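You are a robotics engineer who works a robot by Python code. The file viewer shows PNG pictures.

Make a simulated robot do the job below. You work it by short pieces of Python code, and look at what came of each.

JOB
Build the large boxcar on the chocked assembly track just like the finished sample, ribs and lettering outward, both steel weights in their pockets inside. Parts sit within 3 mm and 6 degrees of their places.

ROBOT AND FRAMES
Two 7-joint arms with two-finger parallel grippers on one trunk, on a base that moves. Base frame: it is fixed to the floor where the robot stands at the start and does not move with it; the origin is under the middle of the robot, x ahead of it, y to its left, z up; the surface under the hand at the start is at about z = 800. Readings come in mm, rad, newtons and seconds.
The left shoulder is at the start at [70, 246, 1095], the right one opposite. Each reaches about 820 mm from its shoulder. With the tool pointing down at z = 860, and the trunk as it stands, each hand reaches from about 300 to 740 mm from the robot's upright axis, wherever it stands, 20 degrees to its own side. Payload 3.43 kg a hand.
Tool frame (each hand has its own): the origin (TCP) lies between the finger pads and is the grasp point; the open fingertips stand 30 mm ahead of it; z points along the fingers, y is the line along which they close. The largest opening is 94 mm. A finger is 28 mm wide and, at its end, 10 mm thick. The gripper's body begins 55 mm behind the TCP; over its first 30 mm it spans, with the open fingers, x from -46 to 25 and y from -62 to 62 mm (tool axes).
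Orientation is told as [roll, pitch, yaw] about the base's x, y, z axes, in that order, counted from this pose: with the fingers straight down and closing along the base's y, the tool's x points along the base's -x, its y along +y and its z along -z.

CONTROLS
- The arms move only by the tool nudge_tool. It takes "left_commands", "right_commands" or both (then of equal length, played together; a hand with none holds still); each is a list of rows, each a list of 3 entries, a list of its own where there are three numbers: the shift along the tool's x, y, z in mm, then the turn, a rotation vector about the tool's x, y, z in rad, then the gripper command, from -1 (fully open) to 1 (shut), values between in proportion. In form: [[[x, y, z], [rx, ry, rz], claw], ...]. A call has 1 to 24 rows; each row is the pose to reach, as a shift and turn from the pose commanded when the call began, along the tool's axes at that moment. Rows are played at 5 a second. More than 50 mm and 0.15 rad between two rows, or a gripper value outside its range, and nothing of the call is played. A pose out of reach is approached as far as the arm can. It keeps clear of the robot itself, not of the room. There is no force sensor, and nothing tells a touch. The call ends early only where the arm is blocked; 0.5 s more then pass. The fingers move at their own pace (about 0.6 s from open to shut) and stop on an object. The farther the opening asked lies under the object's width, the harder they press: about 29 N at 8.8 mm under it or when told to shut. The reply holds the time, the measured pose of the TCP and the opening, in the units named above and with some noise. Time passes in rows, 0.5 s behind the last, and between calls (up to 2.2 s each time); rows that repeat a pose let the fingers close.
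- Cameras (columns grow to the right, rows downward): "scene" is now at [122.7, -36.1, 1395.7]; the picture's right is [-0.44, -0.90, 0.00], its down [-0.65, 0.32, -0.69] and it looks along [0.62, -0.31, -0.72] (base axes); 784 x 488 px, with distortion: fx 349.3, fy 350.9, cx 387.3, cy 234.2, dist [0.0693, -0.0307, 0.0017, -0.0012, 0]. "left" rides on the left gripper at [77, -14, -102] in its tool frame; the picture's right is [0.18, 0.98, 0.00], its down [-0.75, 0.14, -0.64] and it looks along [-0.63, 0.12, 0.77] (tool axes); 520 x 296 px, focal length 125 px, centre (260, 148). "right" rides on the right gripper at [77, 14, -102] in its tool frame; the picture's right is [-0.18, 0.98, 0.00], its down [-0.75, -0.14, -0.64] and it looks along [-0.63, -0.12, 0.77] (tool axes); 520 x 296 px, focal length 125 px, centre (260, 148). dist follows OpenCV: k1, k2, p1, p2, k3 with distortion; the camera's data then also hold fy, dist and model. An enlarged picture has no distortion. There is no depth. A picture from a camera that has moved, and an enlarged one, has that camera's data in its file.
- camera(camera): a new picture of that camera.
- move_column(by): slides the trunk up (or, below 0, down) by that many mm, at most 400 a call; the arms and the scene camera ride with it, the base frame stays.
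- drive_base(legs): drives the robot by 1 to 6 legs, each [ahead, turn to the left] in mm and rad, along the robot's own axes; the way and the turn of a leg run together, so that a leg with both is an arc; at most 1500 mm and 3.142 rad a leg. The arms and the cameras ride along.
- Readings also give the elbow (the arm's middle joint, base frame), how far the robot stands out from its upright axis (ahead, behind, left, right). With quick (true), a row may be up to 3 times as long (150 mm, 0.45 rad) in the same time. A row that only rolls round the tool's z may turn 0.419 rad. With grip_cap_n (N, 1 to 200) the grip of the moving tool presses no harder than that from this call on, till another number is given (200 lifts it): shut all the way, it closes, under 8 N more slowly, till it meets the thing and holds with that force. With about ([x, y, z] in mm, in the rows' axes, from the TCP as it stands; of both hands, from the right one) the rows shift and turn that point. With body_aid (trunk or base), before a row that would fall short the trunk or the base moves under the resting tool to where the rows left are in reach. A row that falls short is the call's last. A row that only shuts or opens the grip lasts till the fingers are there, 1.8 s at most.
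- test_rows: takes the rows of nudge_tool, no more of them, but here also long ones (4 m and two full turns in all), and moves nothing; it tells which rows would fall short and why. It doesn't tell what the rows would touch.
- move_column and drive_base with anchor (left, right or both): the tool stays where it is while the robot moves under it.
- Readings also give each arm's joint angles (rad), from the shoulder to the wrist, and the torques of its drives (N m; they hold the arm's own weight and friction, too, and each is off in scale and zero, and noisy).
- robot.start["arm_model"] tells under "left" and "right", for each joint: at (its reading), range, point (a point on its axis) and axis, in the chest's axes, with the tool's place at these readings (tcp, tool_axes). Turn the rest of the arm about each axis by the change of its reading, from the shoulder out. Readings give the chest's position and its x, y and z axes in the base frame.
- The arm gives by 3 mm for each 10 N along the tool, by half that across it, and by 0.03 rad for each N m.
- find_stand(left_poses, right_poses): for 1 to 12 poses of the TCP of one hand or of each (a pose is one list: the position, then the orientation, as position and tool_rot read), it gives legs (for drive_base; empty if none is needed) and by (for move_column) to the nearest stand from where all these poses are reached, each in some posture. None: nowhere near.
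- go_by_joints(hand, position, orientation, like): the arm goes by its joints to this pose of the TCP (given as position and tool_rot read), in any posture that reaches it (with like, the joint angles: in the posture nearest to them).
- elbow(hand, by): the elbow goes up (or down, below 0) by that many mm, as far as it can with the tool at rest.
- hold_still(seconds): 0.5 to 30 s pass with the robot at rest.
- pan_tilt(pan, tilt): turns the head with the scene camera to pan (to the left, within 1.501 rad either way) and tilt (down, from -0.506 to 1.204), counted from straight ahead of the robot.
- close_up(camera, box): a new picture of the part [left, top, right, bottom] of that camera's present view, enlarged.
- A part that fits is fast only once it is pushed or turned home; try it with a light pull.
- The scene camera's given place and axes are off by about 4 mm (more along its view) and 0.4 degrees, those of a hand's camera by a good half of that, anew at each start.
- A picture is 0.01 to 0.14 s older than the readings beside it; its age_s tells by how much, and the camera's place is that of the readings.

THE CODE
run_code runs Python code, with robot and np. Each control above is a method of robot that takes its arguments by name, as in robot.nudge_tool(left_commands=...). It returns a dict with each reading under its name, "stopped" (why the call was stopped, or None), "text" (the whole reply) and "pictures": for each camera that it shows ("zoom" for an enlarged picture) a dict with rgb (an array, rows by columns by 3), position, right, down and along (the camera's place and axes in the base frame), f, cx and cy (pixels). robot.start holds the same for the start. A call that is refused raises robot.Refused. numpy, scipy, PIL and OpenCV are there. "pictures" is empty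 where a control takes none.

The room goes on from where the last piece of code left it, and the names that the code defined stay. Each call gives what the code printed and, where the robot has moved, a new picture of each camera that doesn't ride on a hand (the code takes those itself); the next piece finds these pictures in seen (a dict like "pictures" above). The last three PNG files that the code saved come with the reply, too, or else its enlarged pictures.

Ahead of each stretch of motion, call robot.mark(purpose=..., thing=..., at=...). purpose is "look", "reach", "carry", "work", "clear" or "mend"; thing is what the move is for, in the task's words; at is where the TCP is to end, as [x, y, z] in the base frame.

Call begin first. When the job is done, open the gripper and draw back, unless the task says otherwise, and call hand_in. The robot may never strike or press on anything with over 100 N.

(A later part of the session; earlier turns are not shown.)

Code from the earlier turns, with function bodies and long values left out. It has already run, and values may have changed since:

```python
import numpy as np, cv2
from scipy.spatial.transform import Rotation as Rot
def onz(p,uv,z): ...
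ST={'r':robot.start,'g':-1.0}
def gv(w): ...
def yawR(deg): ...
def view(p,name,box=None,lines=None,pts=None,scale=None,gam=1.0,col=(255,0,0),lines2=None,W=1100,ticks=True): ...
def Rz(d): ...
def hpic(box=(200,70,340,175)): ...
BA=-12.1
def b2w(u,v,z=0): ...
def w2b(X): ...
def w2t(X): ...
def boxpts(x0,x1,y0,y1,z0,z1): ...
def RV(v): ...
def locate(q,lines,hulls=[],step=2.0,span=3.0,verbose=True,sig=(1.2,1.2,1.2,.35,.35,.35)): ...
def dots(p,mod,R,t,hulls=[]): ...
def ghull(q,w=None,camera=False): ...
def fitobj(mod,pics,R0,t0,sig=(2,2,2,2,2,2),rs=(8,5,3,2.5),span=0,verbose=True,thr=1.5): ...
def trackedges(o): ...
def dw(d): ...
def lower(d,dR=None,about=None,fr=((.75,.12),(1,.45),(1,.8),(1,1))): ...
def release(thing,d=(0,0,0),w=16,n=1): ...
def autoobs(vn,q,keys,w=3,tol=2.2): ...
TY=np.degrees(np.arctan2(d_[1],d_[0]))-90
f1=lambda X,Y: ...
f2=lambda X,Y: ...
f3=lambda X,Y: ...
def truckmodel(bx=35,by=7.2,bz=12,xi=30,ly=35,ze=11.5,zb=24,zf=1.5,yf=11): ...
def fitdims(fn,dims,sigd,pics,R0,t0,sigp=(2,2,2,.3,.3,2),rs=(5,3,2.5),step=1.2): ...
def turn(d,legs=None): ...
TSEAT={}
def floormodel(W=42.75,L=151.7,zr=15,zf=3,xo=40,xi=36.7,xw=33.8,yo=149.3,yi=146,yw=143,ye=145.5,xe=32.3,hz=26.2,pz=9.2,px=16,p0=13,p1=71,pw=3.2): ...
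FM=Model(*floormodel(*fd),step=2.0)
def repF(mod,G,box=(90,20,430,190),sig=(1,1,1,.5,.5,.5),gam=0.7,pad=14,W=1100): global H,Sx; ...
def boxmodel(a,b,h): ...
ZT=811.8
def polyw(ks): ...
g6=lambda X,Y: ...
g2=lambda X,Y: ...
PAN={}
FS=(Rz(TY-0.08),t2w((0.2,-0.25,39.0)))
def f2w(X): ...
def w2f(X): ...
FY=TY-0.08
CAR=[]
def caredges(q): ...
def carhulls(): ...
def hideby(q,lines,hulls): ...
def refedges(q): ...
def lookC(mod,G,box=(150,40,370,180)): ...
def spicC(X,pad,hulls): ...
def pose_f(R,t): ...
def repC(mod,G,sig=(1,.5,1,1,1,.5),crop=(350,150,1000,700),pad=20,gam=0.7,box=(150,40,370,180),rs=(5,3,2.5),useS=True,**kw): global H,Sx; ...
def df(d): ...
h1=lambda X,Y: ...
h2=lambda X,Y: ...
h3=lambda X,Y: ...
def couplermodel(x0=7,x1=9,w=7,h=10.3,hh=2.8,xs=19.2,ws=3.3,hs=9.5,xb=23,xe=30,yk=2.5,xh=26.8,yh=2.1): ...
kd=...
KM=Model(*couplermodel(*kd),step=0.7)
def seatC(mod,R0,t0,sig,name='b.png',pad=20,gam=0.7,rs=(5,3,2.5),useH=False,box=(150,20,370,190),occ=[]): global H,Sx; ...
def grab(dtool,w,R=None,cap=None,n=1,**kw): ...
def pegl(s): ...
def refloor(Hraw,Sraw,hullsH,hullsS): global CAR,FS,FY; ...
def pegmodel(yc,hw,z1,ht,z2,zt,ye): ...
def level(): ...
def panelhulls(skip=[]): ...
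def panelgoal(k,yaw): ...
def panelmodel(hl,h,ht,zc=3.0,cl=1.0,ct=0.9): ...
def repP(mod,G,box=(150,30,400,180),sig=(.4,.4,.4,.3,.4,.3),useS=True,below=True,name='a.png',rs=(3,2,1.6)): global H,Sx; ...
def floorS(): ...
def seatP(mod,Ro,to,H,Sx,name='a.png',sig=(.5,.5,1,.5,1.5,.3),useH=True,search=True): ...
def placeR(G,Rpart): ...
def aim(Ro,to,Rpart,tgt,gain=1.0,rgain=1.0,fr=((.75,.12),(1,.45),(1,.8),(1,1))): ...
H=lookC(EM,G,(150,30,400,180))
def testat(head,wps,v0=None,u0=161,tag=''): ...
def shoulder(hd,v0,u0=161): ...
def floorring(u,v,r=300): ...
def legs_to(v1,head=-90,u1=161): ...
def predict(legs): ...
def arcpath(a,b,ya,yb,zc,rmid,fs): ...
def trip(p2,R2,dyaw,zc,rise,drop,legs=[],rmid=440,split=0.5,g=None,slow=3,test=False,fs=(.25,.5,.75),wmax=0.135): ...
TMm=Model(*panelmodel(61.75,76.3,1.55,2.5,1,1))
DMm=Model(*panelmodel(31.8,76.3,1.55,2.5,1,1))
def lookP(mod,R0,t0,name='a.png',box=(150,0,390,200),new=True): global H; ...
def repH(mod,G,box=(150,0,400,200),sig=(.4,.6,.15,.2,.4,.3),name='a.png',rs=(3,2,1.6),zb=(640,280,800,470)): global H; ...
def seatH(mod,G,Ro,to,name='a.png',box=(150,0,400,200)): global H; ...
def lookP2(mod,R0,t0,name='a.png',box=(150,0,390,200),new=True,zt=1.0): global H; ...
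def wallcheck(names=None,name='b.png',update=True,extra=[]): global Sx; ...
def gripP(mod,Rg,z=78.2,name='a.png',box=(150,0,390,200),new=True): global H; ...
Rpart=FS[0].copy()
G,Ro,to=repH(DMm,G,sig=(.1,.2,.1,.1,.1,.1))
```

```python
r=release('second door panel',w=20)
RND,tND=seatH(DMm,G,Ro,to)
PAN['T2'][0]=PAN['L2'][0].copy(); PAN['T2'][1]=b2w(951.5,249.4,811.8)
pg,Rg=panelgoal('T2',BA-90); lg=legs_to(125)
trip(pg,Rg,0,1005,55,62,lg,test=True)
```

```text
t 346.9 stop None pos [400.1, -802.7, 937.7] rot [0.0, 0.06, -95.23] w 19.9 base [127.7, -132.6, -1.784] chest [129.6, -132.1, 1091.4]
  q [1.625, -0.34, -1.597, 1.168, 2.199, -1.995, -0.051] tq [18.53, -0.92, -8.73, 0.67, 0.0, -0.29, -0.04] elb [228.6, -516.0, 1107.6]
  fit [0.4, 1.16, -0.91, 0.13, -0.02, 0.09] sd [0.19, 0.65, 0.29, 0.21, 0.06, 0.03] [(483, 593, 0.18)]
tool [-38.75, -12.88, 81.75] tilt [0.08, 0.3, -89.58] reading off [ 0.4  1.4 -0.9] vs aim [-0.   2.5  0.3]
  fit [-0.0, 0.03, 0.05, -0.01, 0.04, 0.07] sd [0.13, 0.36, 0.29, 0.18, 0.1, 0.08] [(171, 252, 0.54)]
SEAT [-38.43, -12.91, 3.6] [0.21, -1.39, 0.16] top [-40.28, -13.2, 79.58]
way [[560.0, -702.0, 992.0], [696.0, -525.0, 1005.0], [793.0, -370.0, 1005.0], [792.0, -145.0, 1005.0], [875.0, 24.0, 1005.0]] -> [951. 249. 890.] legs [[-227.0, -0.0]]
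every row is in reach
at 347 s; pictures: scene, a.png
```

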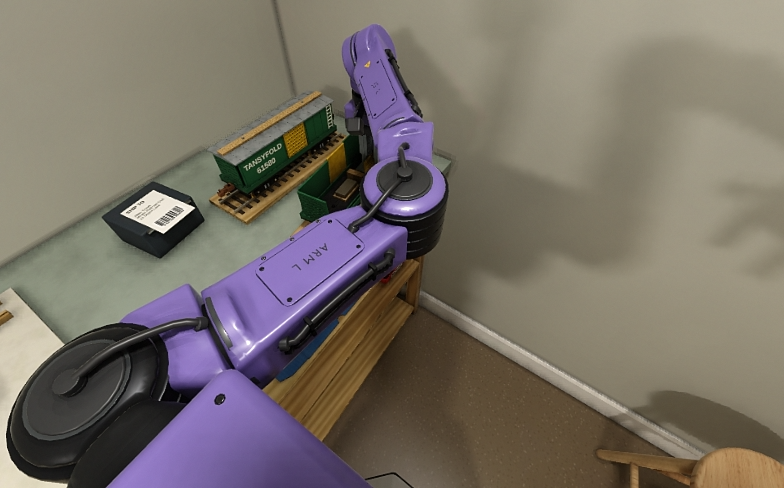

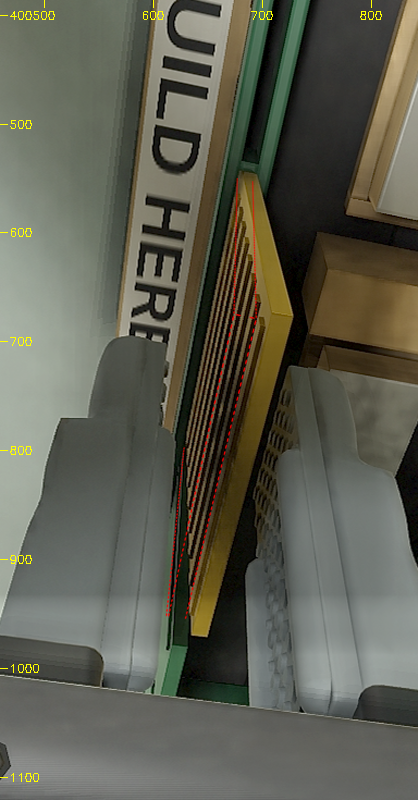

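```python
R_=FS[0]@RV([0,3.1,0]); CAR.append((DMm,R_,f2w([-38.8,-13.4,3.3])))
robot.mark(purpose='reach',thing='second lettered side panel',at=pg.tolist())
r=trip(pg,Rg,0,1005,55,62,lg)
Rl,tl,gl=lookP2(TMm,*PAN['T2'][:2]); HK2=H; view(H,'b.png',W=1000,gam=0.7)
```

```text
t 350.1 stop None pos [698.4, -528.6, 1006.3] rot [-0.17, -0.11, -98.43] w 19.9 base [127.7, -132.6, -1.784] chest [129.7, -132.1, 1091.9]
  q [1.646, 0.166, -1.817, 1.724, 2.267, -2.25, -1.042] tq [10.41, -2.06, -9.74, 0.51, 0.0, -0.14, -0.04] elb [375.8, -538.9, 1119.6]
t 352.2 stop None pos [746.6, -302.6, 1005.8] rot [-0.17, -0.11, -98.43] w 19.9 base [176.8, 89.4, -1.78] chest [176.8, 93.9, 1091.5]
  q [1.646, 0.166, -1.817, 1.724, 2.267, -2.25, -1.042] tq [10.58, -1.71, -9.49, 0.47, 0.06, -0.22, -0.11] elb [421.8, -317.0, 1118.5]
  bench u,v [153.2 128.9] heading -89.88
  reading - aim [ 1.6 -0.4  0.8]
rows 16
t 355.6 stop None pos [981.8, 44.7, 889.2] rot [-0.23, 0.11, -102.22] w 19.9 base [176.8, 89.3, -1.78] chest [176.8, 91.7, 1090.0]
  q [1.585, 1.398, -1.548, 0.941, 2.14, -1.871, -1.747] tq [-4.61, -1.38, -7.67, 1.23, -0.05, -0.12, -0.12] elb [684.1, -105.4, 1092.7]
search [ 1.9  2.  -0.5]
  fit [0.05, -0.07, -0.07, -0.05, -0.11, 0.01] sd [0.05, 0.11, 0.29, 0.08, 0.04, 0.03] [(348, 415, 0.25)]
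foot in tool [1.73, 1.67, 80.67] top [2.09, -1.77, 4.75] yaw off -0.26
at 356 s; pictures: scene, a.png, b.png
```

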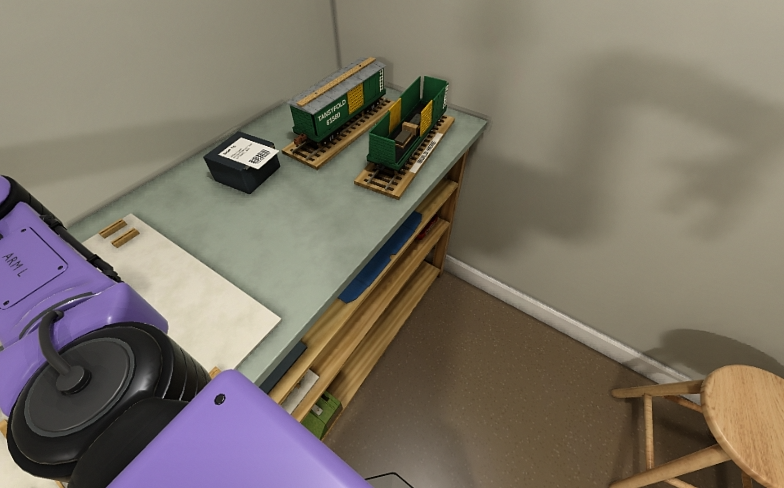

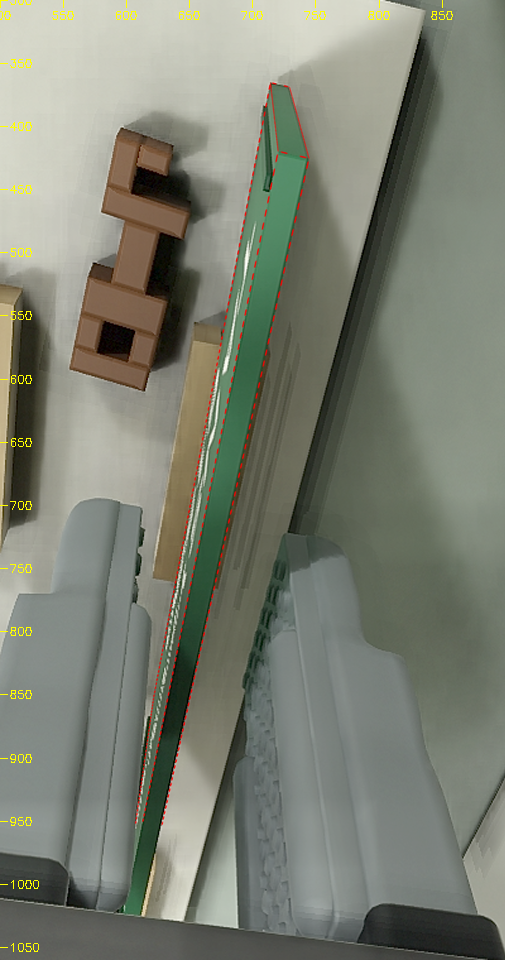

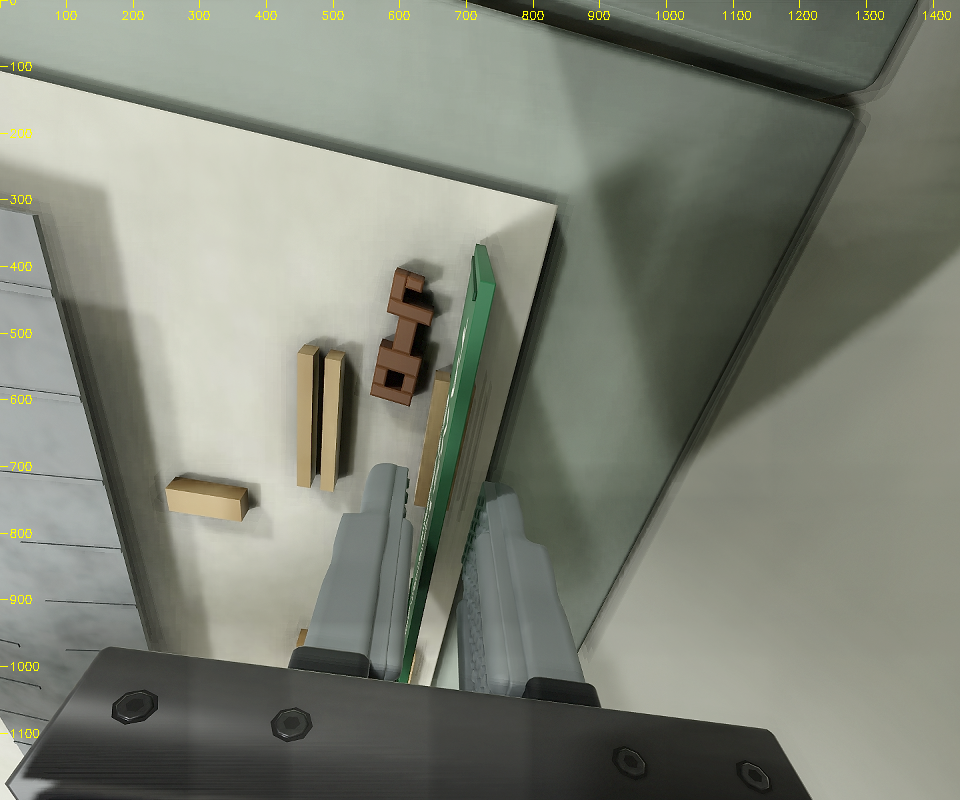

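```python
r=grab((0.5,1.5,0),14,R=Rg)
G=gripP(TMm,Rg,78.6); HK3=H
print(H['t'],r['left_position'])
print(kd)
p1=onz(HK3,(590,568),ZT+9); print(w2b(p1))
RK2,tK2=fitobj(KM,[(HK2,ghull(HK2))],Rz(BA+90),np.r_[onz(HK2,(591,568),ZT+9)[:2],ZT],sig=(3,3,1,.1,.1,3),span=3)
print(w2b(tK2),np.degrees(Rot.from_matrix(RK2).as_euler('xyz'))-[0,0,BA])
view(HK2,'b.png',(400,350,800,800),dots(HK2,KM,RK2,tK2,ghull(HK2)),W=1000,gam=0.6)
```

```text
t 356.2 stop None pos [983.1, 44.4, 890.9] rot [-0.17, 0.11, -102.22] w 1.9 base [176.8, 89.3, -1.78] chest [176.7, 91.6, 1090.0]
  q [1.585, 1.4, -1.548, 0.937, 2.142, -1.871, -1.745] tq [-4.02, -0.94, -7.62, 0.74, -0.1, -0.32, -0.05] elb [684.1, -105.4, 1092.7]
  fit [0.27, -0.13, -0.01, -0.15, -0.27, 0.07] sd [0.11, 0.09, 0.15, 0.08, 0.05, 0.12] [(229, 244, 0.15)]
  in hand [2.12, 0.37, 78.61] [-0.15, -0.27, 0.07]
[983.8  44.  891.5] [983.1, 44.4, 890.9]
[ 6.9  8.9  7.  10.   2.8 19.1  3.1  9.9 23.  29.9  2.9 27.1  2. ]
[933.4 272.1 820.8]
  fit [-0.04, -0.23, 0.39, -0.0, -0.01, -5.91] sd [0.1, 0.04, 0.38, 0.1, 0.1, 0.13] [(290, 409, 0.43)]
[933.  272.2 812.2] [-0.  -0.  84.1]
at 356 s; pictures: scene, a.png, b.png
```

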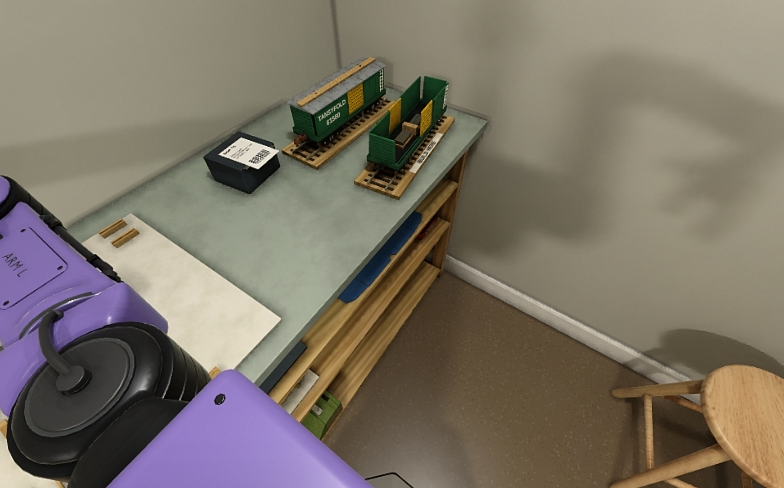

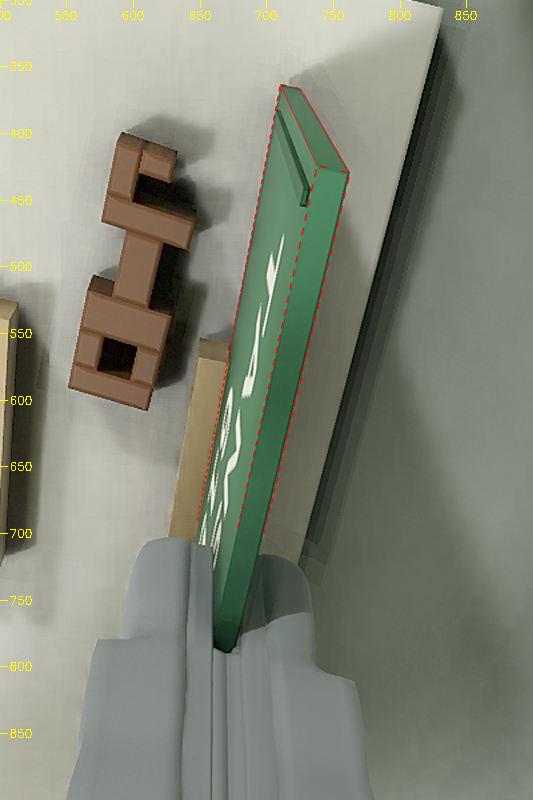

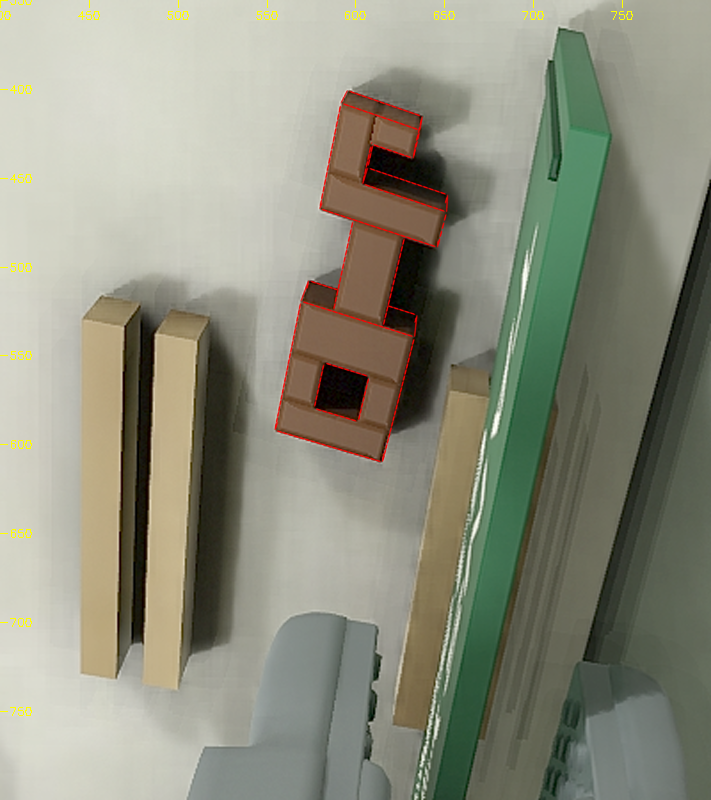

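```python
for px in ((470,518),(500,524),(452,570),(656,570),(672,572)): print(w2b(onz(HK2,px,ZT+10)).round(1))
Rpart=FS[0].copy(); Rg2=placeR(G,Rpart); pg2=f2w([-38.4,85.0,21.5])-Rg2@G[1]; lg=legs_to(-40)
trip(pg2,Rg2,0,1055,60,85,lg,test=True)
```

```text
[906.2 278.  821.8]
[912.5 278.  821.8]
[902.5 266.4 821.8]
[947.1 274.8 821.8]
[950.7 275.  821.8]
way [[953.0, 250.0, 950.0], [880.0, 25.0, 1055.0], [792.0, -142.0, 1055.0], [792.0, -310.0, 1055.0], [686.0, -453.0, 1055.0]] -> [ 549. -605.  956.] legs [[166.6, -0.0]]
every row is in reach
at 356 s; pictures: scene
```

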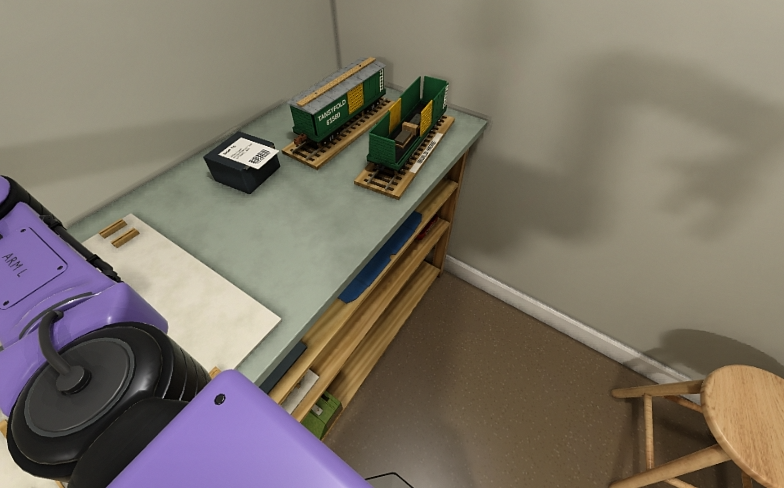

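```python
pg2=f2w([-38.6,85.0,21.5])-Rg2@G[1]
robot.mark(purpose='carry',thing='second lettered side panel',at=pg2.tolist())
r=trip(pg2,Rg2,0,1055,60,85,lg)
G,Ro,to=repH(TMm,G,sig=(.4,.5,.15,.3,.4,.3))
```

```text
t 359.7 stop None pos [742.7, -307.9, 1055.0] rot [-0.34, 0.11, -98.49] w 1.9 base [176.8, 89.3, -1.78] chest [177.9, 90.9, 1089.5]
  q [1.749, 0.175, -1.901, 1.653, 2.238, -2.353, -0.951] tq [11.12, -2.55, -9.62, -0.41, -0.06, -0.3, -0.05] elb [422.4, -310.3, 1150.2]
t 361.5 stop None pos [707.8, -474.1, 1055.8] rot [0.06, 0.11, -98.84] w 1.9 base [143.6, -75.1, -1.776] chest [141.8, -73.5, 1090.1]
  q [1.745, 0.173, -1.904, 1.658, 2.239, -2.349, -0.956] tq [10.68, -2.81, -9.6, -0.25, -0.1, -0.3, -0.04] elb [386.5, -478.7, 1149.7]
  bench u,v [154.1 -42.1] heading -89.99
  reading - aim [ 0.2 -3.4  0.8]
rows 15
t 364.7 stop None pos [409.3, -705.2, 957.9] rot [0.0, -0.46, -95.4] w 1.9 base [143.6, -75.0, -1.776] chest [142.8, -73.7, 1087.3]
  q [1.407, -0.412, -1.974, 1.401, 2.684, -2.379, 0.086] tq [17.01, -0.42, -8.8, 2.71, -0.06, -0.15, -0.04] elb [220.7, -443.5, 1055.4]
  fit [0.17, -1.54, -1.06, 0.4, 0.11, 0.03] sd [0.2, 0.23, 0.22, 0.06, 0.05, 0.03] [(478, 576, 0.18)]
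tool [-37.29, 82.46, 100.05] tilt [-0.2, 0.23, -89.77] reading off [-0.  -0.8 -1.1] vs aim [ 1.4 -0.4 -0. ]
  fit [-0.07, -0.11, -0.02, -0.18, -0.15, -0.14] sd [0.07, 0.12, 0.15, 0.1, 0.05, 0.1] [(202, 242, 0.2)]
PART [-37.55, 84.79, 21.44] [0.05, 0.05, 0.09] in hand [2.01, 0.03, 78.62] ends [[-37.45, 23.04, 21.39], [-37.64, 146.54, 21.49]]
at 365 s; pictures: scene, a.png
```

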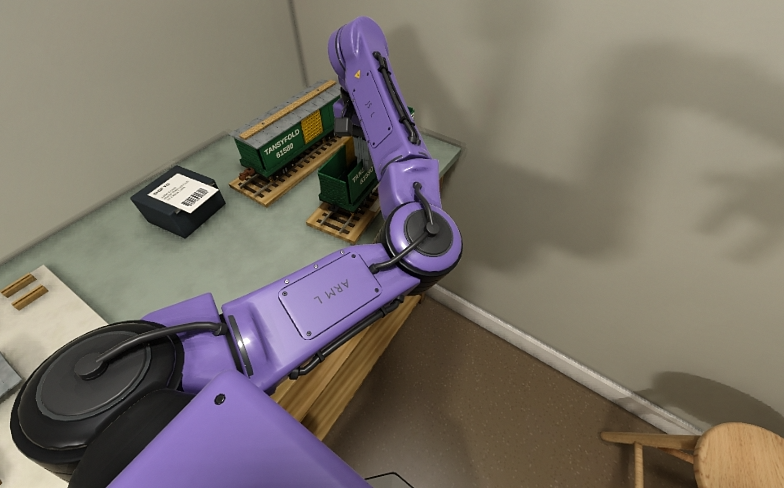

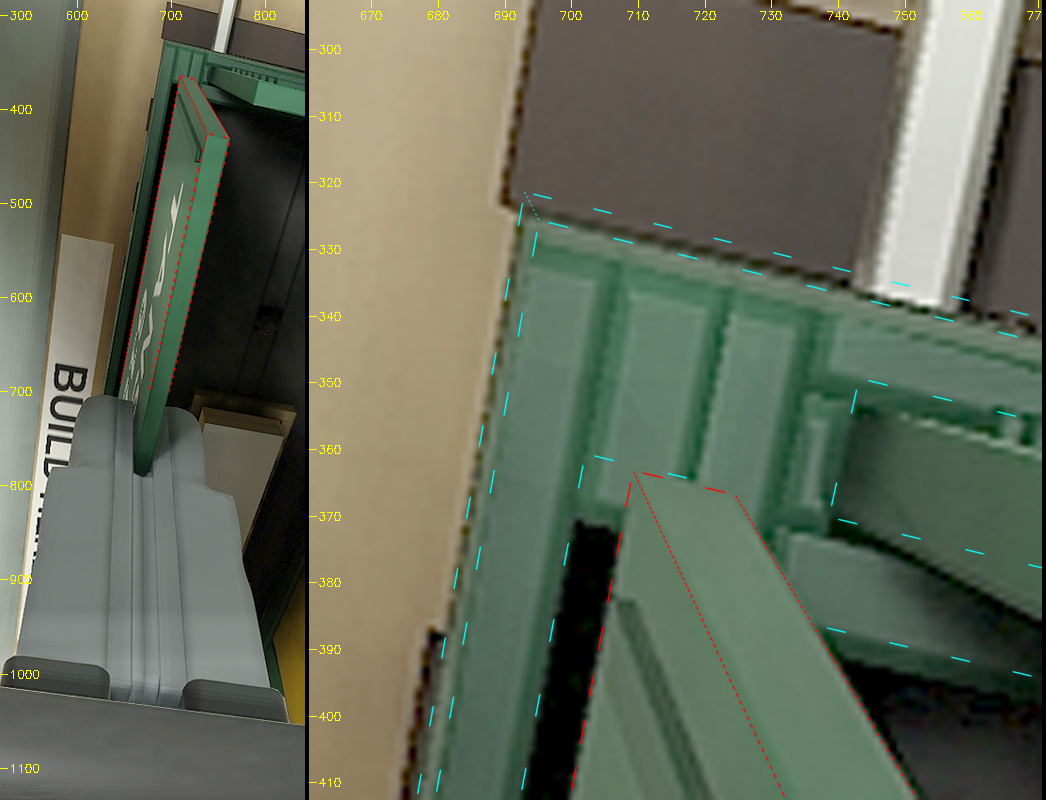

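```python
zr=f2w([0,0,15])[2]
print([w2f(onz(H,px,zr)).round(2).tolist() for px in ((701,370.3),(706.5,371.3),(699.5,373),(696,390))])
r=aim(Ro,to,Rpart,[-38.4,82.25,16.5],0.8,0.0)
G,Ro,to=repH(TMm,G)
```

```text
[[-40.01, 144.41, 15.43], [-38.85, 144.46, 15.42], [-40.21, 143.9, 15.42], [-40.27, 140.87, 15.42]]
t 365.9 stop None pos [410.0, -707.6, 951.3] rot [0.0, -0.29, -95.28] w 1.9 base [143.6, -75.0, -1.776] chest [142.7, -73.7, 1087.4]
  q [1.4, -0.41, -1.97, 1.393, 2.681, -2.363, 0.086] tq [17.13, -1.29, -9.06, 3.23, 0.04, -0.13, -0.13] elb [220.9, -441.7, 1051.7]
  fit [1.06, -0.93, -0.98, 0.23, 0.02, 0.09] sd [0.21, 0.29, 0.22, 0.07, 0.06, 0.03] [(423, 495, 0.18)]
tool [-38.43, 80.46, 94.97] tilt [-0.15, 0.17, -89.69] reading off [ 1.  -0.5 -1. ] vs aim [ 1.  -0.4 -0.2]
  fit [0.02, -0.07, -0.02, -0.04, -0.03, -0.05] sd [0.07, 0.1, 0.15, 0.09, 0.05, 0.1] [(198, 243, 0.17)]
PART [-38.61, 82.64, 16.34] [-0.06, -0.03, 0.12] in hand [1.94, 0.04, 78.64] ends [[-38.48, 20.89, 16.4], [-38.73, 144.39, 16.28]]
at 366 s; pictures: scene, a.png
```

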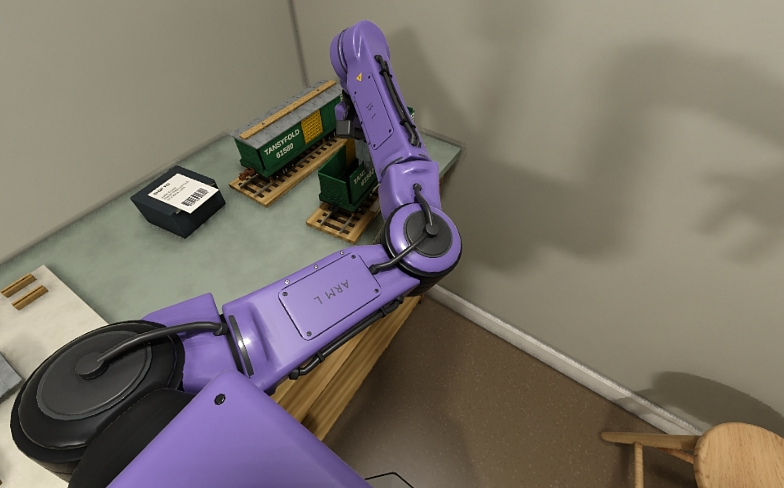

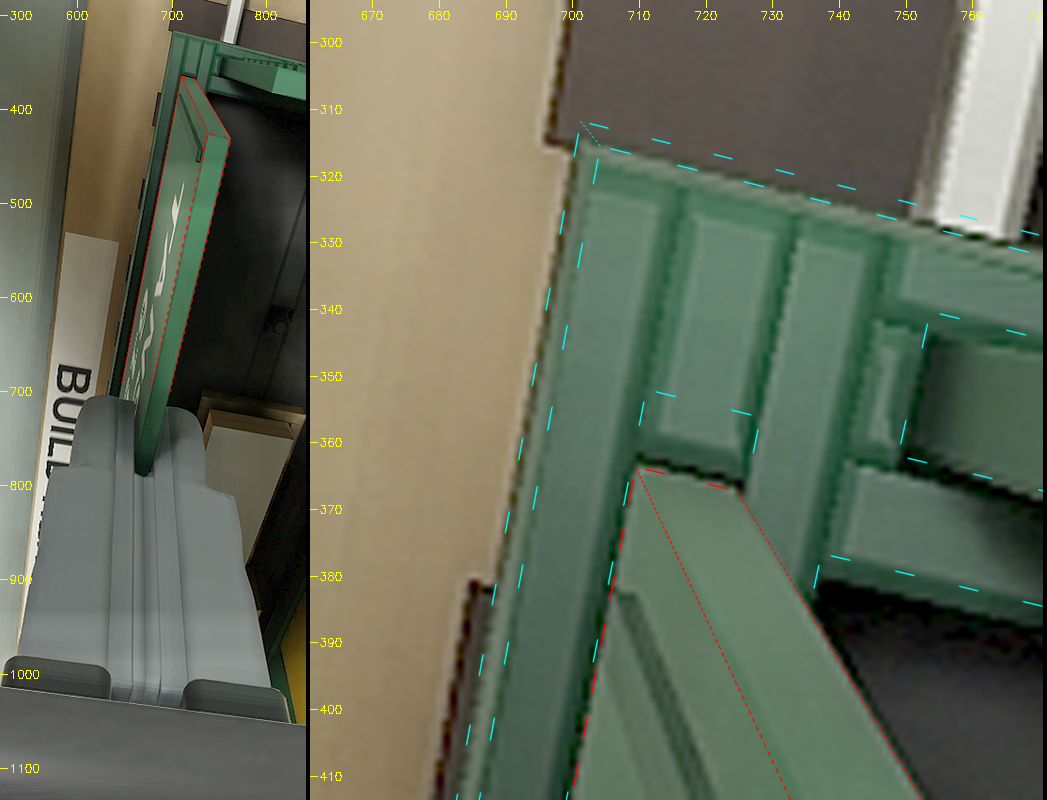

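```python
r=aim(Ro,to,Rpart,[-38.4,82.25,11.0],0.9,0.0,fr=((1,.12),(1,.45),(1,.8),(1,1)))
G,Ro,to=repH(TMm,G,sig=(.1,.2,.1,.1,.1,.1))
```

```text
t 367.0 stop None pos [409.3, -707.6, 946.7] rot [0.11, -0.29, -95.28] w 1.9 base [143.6, -75.0, -1.776] chest [142.7, -73.6, 1087.4]
  q [1.389, -0.41, -1.97, 1.393, 2.679, -2.351, 0.079] tq [17.15, -1.01, -8.96, 3.14, 0.07, -0.17, -0.09] elb [220.1, -441.3, 1048.0]
  fit [0.55, 0.24, 0.18, -0.19, 0.1, 0.04] sd [0.21, 0.25, 0.2, 0.07, 0.06, 0.03] [(468, 516, 0.24)]
tool [-38.43, 81.13, 90.42] tilt [-0.1, -0.3, -89.71] reading off [ 0.4 -0.1  0.2] vs aim [0.8 0.6 0.6]
  fit [0.02, 0.02, -0.01, 0.01, -0.01, -0.01] sd [0.08, 0.09, 0.1, 0.07, 0.06, 0.08] [(138, 182, 0.28)]
PART [-38.52, 82.67, 11.76] [-0.52, -0.09, 0.1] in hand [1.96, 0.06, 78.64] ends [[-38.42, 20.93, 12.32], [-38.63, 144.42, 11.21]]
at 367 s; pictures: scene, a.png
```

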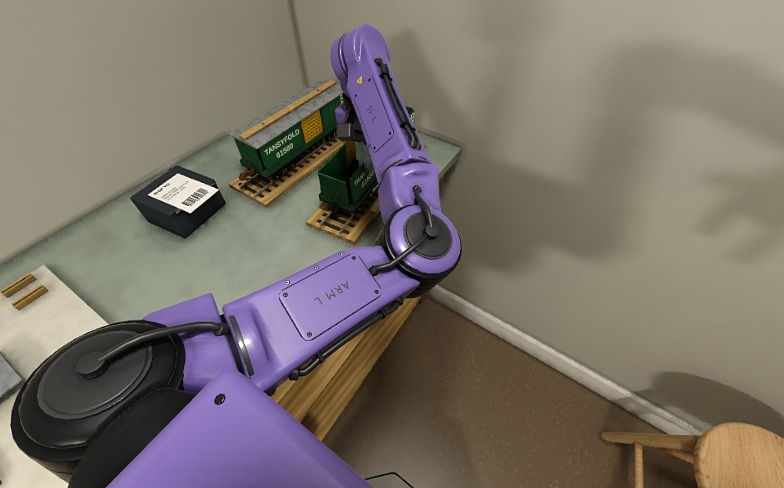

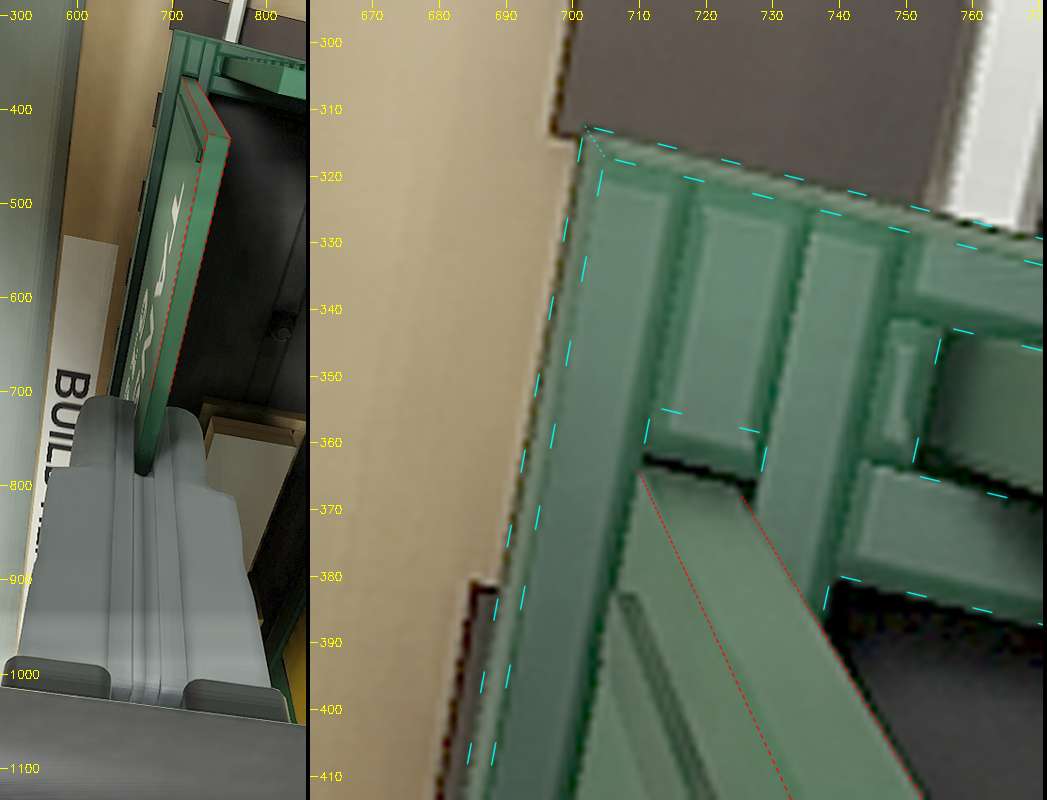

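```python
print([w2t(x[1]).round(2).tolist() for x in TSEAT] if isinstance(TSEAT,list) else TSEAT)
robot.mark(purpose='work',thing='second lettered side panel',at=(ST['cp']+df([-1.1,0,-8.6])).tolist())
r=lower(df([-1.1,0.0,-8.5]),fr=((.1,.3),(.5,.65),(.9,.9),(1,1)))
def floorH(box=(150,0,400,200),hl=[],update=True):
    """floor pose from the hand camera, located on the track alone"""
    global FS,FY,CAR
    Hq=hpic(box); Hq['w']=ST['r']['left_gripper_width']
    tr=hideby(Hq,trackedges(Hq['position']),[f2w(boxpts(-46,46,-154,154,-26,16)),f2w(boxpts(-11,11,-192,192,0,18))]+carhulls())
    Hq=locate(Hq,tr,hl,span=3)
    R,t=fitobj(FM,[(Hq,hl+ghull(Hq)+carhulls())],*FS,sig=(1,.5,.05,.03,.03,.4),rs=(7,5,3,2.5))
    print('floor on track',w2t(t).round(2).tolist(),round(np.degrees(Rot.from_matrix(R).as_euler('xyz')[2])-TY,2),'kingpins',[w2t(t+R@[0,s*103,0]).round(2).tolist() for s in (-1,1)])
    view(Hq,'b.png',None,dots(Hq,FM,R,t,hl+ghull(Hq)+carhulls()),W=1200,gam=0.6)
    return R,t,Hq
Rn,tn,Hq=floorH(hl=TMm.hulls(Ro,to-[0,0,8]))
```

```text
{-95: (array([[ 1. ,  0.1, -0. ],
       [-0.1,  1. , -0. ],
       [-0. ,  0. ,  1. ]]), array([ 431.9, -887.6,  855.7])), 95: (array([[ 1. ,  0.1,  0. ],
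       [-0.1,  1. , -0. ],
       [-0. ,  0. ,  1. ]]), array([ 448.4, -698.3,  855.8]))}
t 368.0 stop None pos [407.7, -705.2, 939.5] rot [0.29, -0.17, -95.34] w 1.9 base [143.6, -75.0, -1.776] chest [142.6, -72.4, 1091.6]
  q [1.321, -0.4, -2.033, 1.401, 2.775, -2.393, 0.122] tq [15.67, -1.31, -8.01, 2.65, 0.32, -0.26, -0.1] elb [227.5, -439.7, 1035.6]
  fit [0.98, -0.02, -0.07, 0.03, 0.04, 0.03] sd [0.49, 0.77, 0.31, 0.19, 0.13, 0.03] [(269, 278, 0.12)]
  fit [-0.01, 0.61, -0.0, -0.0, -0.0, 0.41] sd [0.13, 0.04, 0.05, 0.03, 0.03, 0.06] [(151, 197, 0.36)]
floor on track [0.65, 0.86, 39.14] -0.19 kingpins [[0.3, -102.14, 39.4], [0.99, 103.86, 38.87]]
at 368 s; pictures: scene, b.png
```

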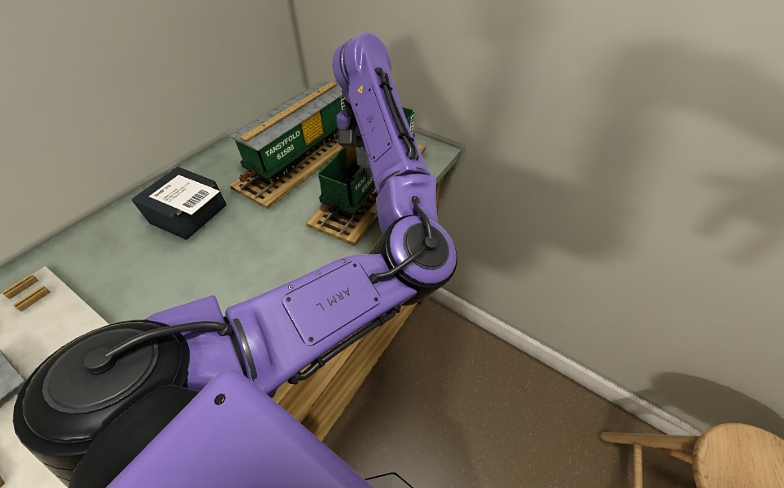

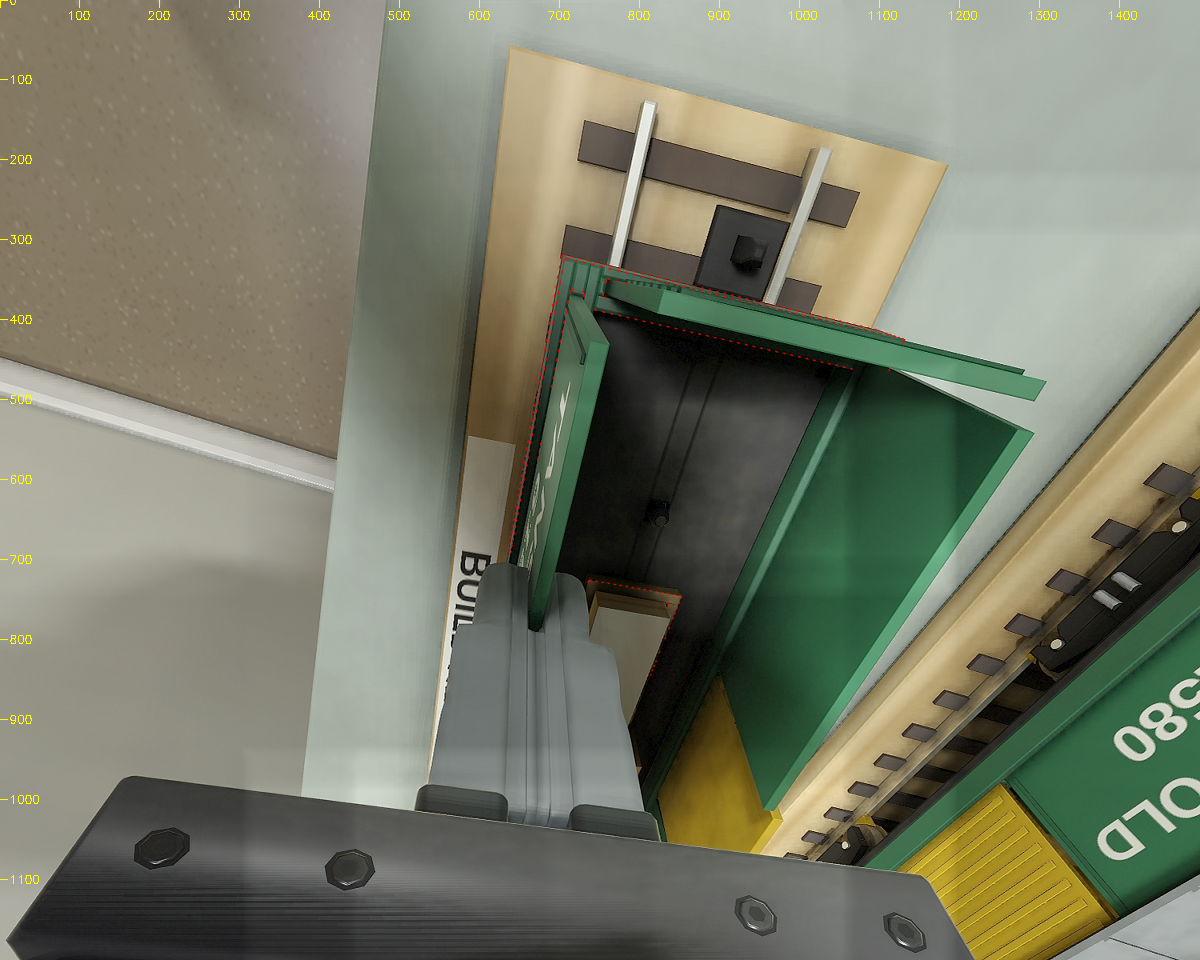

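```python
def setfloor(R,t):
    global FS,FY,CAR
    CAR=[(m_,R@FS[0].T@R_,R@FS[0].T@(t_-FS[1])+t) for m_,R_,t_ in CAR]
    FS=(R,t); FY=np.degrees(Rot.from_matrix(R).as_euler('xyz')[2])
setfloor(Rz(0.27)@FS[0],FS[1]+df([-0.3,0.3,0]))
G,Ro,to=repH(TMm,G,sig=(.1,.2,.1,.1,.1,.1))
```

```text
fit [1.02, -1.15, -0.36, 0.31, 0.06, 0.03] sd [0.25, 0.22, 0.2, 0.06, 0.07, 0.03] [(407, 475, 0.15)]
tool [-38.74, 80.64, 82.96] tilt [0.0, 0.39, -89.89] reading off [ 0.9 -0.6 -0.4] vs aim [0.9 0.2 1.6]
  fit [-0.01, -0.01, -0.01, -0.01, -0.01, 0.03] sd [0.08, 0.1, 0.1, 0.08, 0.06, 0.08] [(130, 170, 0.31)]
PART [-38.69, 83.12, 4.32] [0.16, -0.21, -0.06] in hand [1.95, 0.05, 78.65] ends [[-38.75, 21.37, 4.15], [-38.63, 144.87, 4.49]]
at 368 s; pictures: a.png
```

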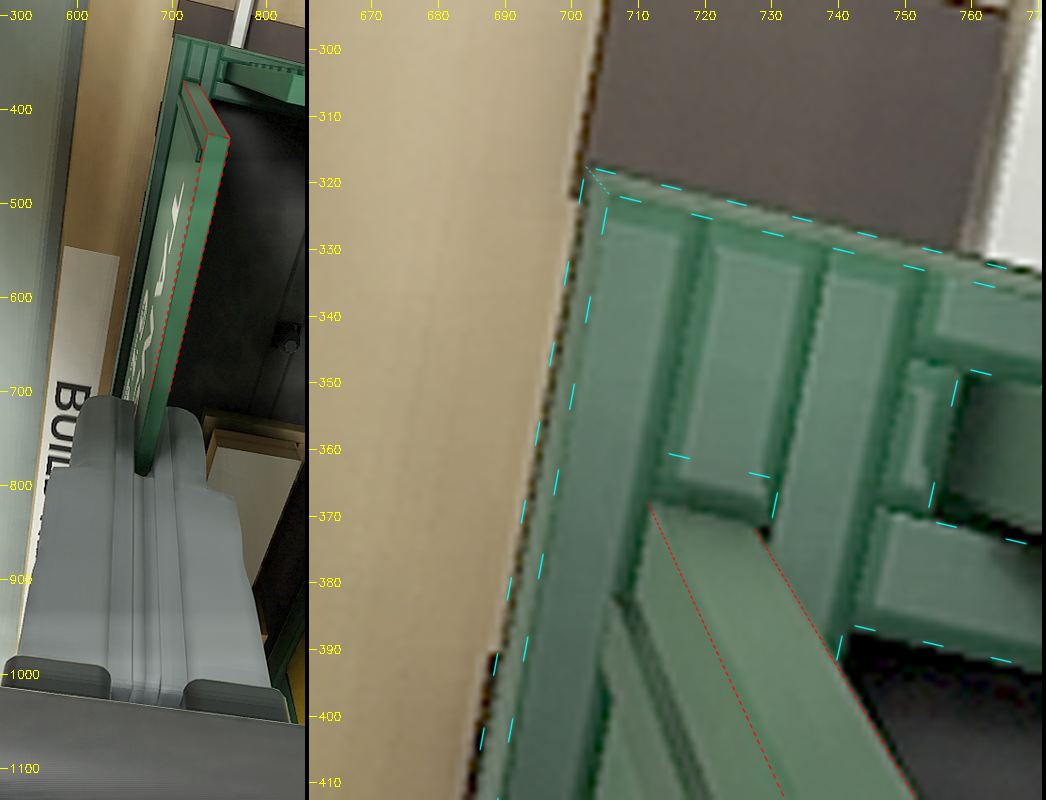

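```python
r=release('second lettered side panel',w=20)
RNT,tNT=seatH(TMm,G,Ro,to-[0,0,1])
view(HK3,'b.png',(620,530,720,620),W=700,gam=0.6)
for px in ((649,568),(668,571),(650,554)): print(w2b(onz(HK3,px,ZT+10)).round(1),w2b(onz(HK3,px,ZT+12)).round(1),w2b(onz(HK3,px,ZT)).round(1))
KY2=np.degrees(Rot.from_matrix(RK2).as_euler('xyz')[2]); Rg=yawR(KY2-180); pgk=tK2+RK2@[19,0,0]; pgk[2]=ZT+32.5
lg=legs_to(165)
trip(pgk+[0,0,17],Rg,0,1005,55,50,lg,test=True)
```

```text
t 368.8 stop None pos [408.0, -706.3, 937.8] rot [0.29, -0.06, -95.34] w 20.0 base [143.6, -75.0, -1.776] chest [142.5, -72.6, 1091.5]
  q [1.319, -0.4, -2.035, 1.401, 2.775, -2.389, 0.122] tq [17.69, -1.21, -8.54, 3.84, -0.01, -0.26, -0.07] elb [227.1, -439.3, 1035.8]
  fit [0.59, 1.0, 0.15, -0.04, 0.01, 0.1] sd [0.26, 0.29, 0.2, 0.08, 0.07, 0.03] [(386, 456, 0.23)]
tool [-39.37, 81.68, 81.86] tilt [0.19, -0.07, -89.94] reading off [0.6 0.9 0.2] vs aim [0.2 1.3 0.5]
  fit [-0.09, 0.1, -0.02, -0.03, 0.06, 0.02] sd [0.18, 0.15, 0.29, 0.12, 0.16, 0.06] [(178, 229, 0.14)]
SEAT [-39.34, 83.22, 3.33] [0.13, 3.85, -0.03] top [-34.24, 83.05, 79.16]
[946.3 274.8 821.8] [946.2 275.4 823.8] [946.7 271.9 811.8]
[950.6 275.  821.8] [950.5 275.6 823.8] [951.2 272.  811.8]
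[946.  277.8 821.8] [945.9 278.3 823.8] [946.4 275.  811.8]
way [[548.0, -607.0, 992.0], [689.0, -456.0, 1005.0], [794.0, -309.0, 1005.0], [794.0, -102.0, 1005.0], [875.0, 68.0, 1005.0]] -> [935. 291. 861.] legs [[-206.12, -0.0]]
every row is in reach
at 369 s; pictures: scene, a.png, b.png
```

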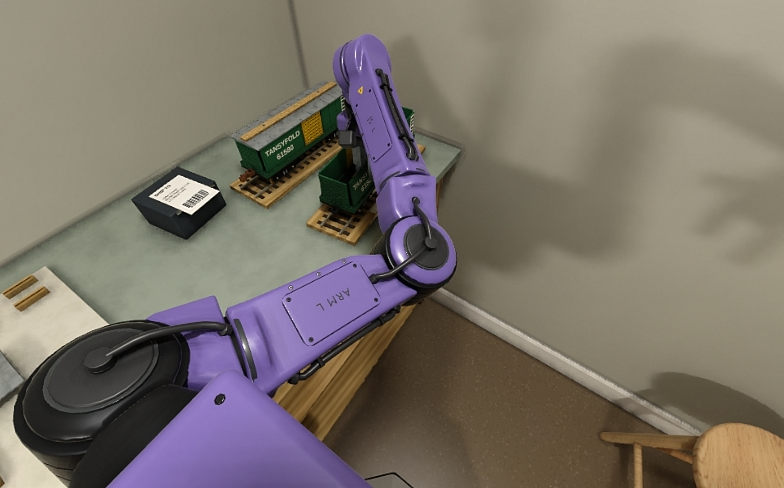

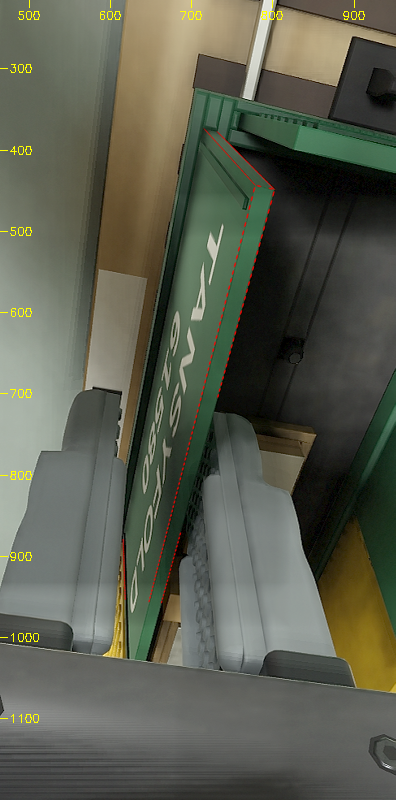

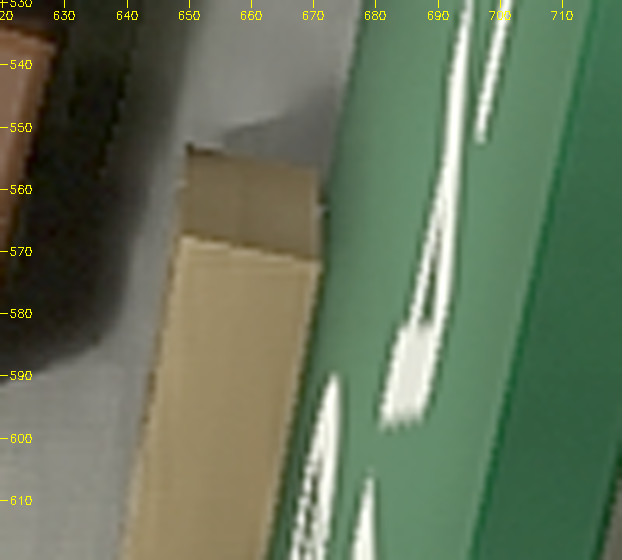

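```python
CAR.append((TMm,RNT,tNT))
pgk=tK2+RK2@[21,0,0]; pgk[2]=ZT+32.5
robot.mark(purpose='reach',thing='second coupler',at=pgk.tolist())
r=trip(pgk+[0,0,15],Rg,0,1005,55,50,lg,g=gv(22))
H=hpic((180,60,350,190)); H['w']=r['left_gripper_width']
Rk,tk=fitobj(KM,[(H,ghull(H))],RK2,tK2,sig=(3,3,1,.1,.1,1),span=4)
gk=H['R'].T@(tk-H['t']); print('hole in tool',gk.round(2).tolist(),'yaw off',np.degrees(Rot.from_matrix(H['R'].T@Rk@Rg.T@Rg@RK2.T@Rg).as_rotvec()).round(2).tolist(),H['t']-ST['cp'])
view(H,'a.png',None,dots(H,KM,Rk,tk,ghull(H)),W=1100,gam=0.6)
```

```text
t 371.7 stop None pos [711.5, -468.2, 1005.1] rot [-0.17, -0.06, -101.93] w 22.0 base [143.6, -75.0, -1.776] chest [141.1, -72.8, 1088.6]
  q [1.613, 0.18, -1.845, 1.726, 2.335, -2.309, -1.07] tq [10.36, -1.12, -9.8, 0.35, 0.05, -0.13, -0.12] elb [385.6, -484.2, 1106.6]
t 374.0 stop None pos [755.1, -263.4, 1005.3] rot [0.0, -0.11, -101.64] w 22.0 base [187.1, 126.0, -1.775] chest [183.8, 129.6, 1088.8]
  q [1.611, 0.178, -1.845, 1.726, 2.335, -2.309, -1.07] tq [10.71, -1.3, -9.57, 0.62, -0.03, -0.22, -0.06] elb [429.8, -280.7, 1107.0]
  bench u,v [152.5 165.2] heading -89.71
  reading - aim [-1.4 -1.   0.3]
rows 16
t 377.4 stop None pos [977.9, 93.3, 860.3] rot [0.17, -0.11, -108.12] w 22.0 base [187.1, 126.0, -1.775] chest [185.2, 129.6, 1086.5]
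  q [1.433, 1.368, -1.361, 1.03, 2.121, -1.801, -1.946] tq [-4.98, 2.11, -8.08, 0.62, -0.08, -0.12, -0.05] elb [685.1, -74.9, 1078.7]
  fit [-0.26, 1.12, -1.5, -0.01, -0.02, 0.01] sd [0.24, 0.07, 0.38, 0.1, 0.1, 0.18] [(206, 246, 0.31)]
hole in tool [-23.59, -2.16, 47.76] yaw off [0.01, 0.1, -0.08] [ 1.7  1.9 -0.9]
at 377 s; pictures: scene, a.png
```

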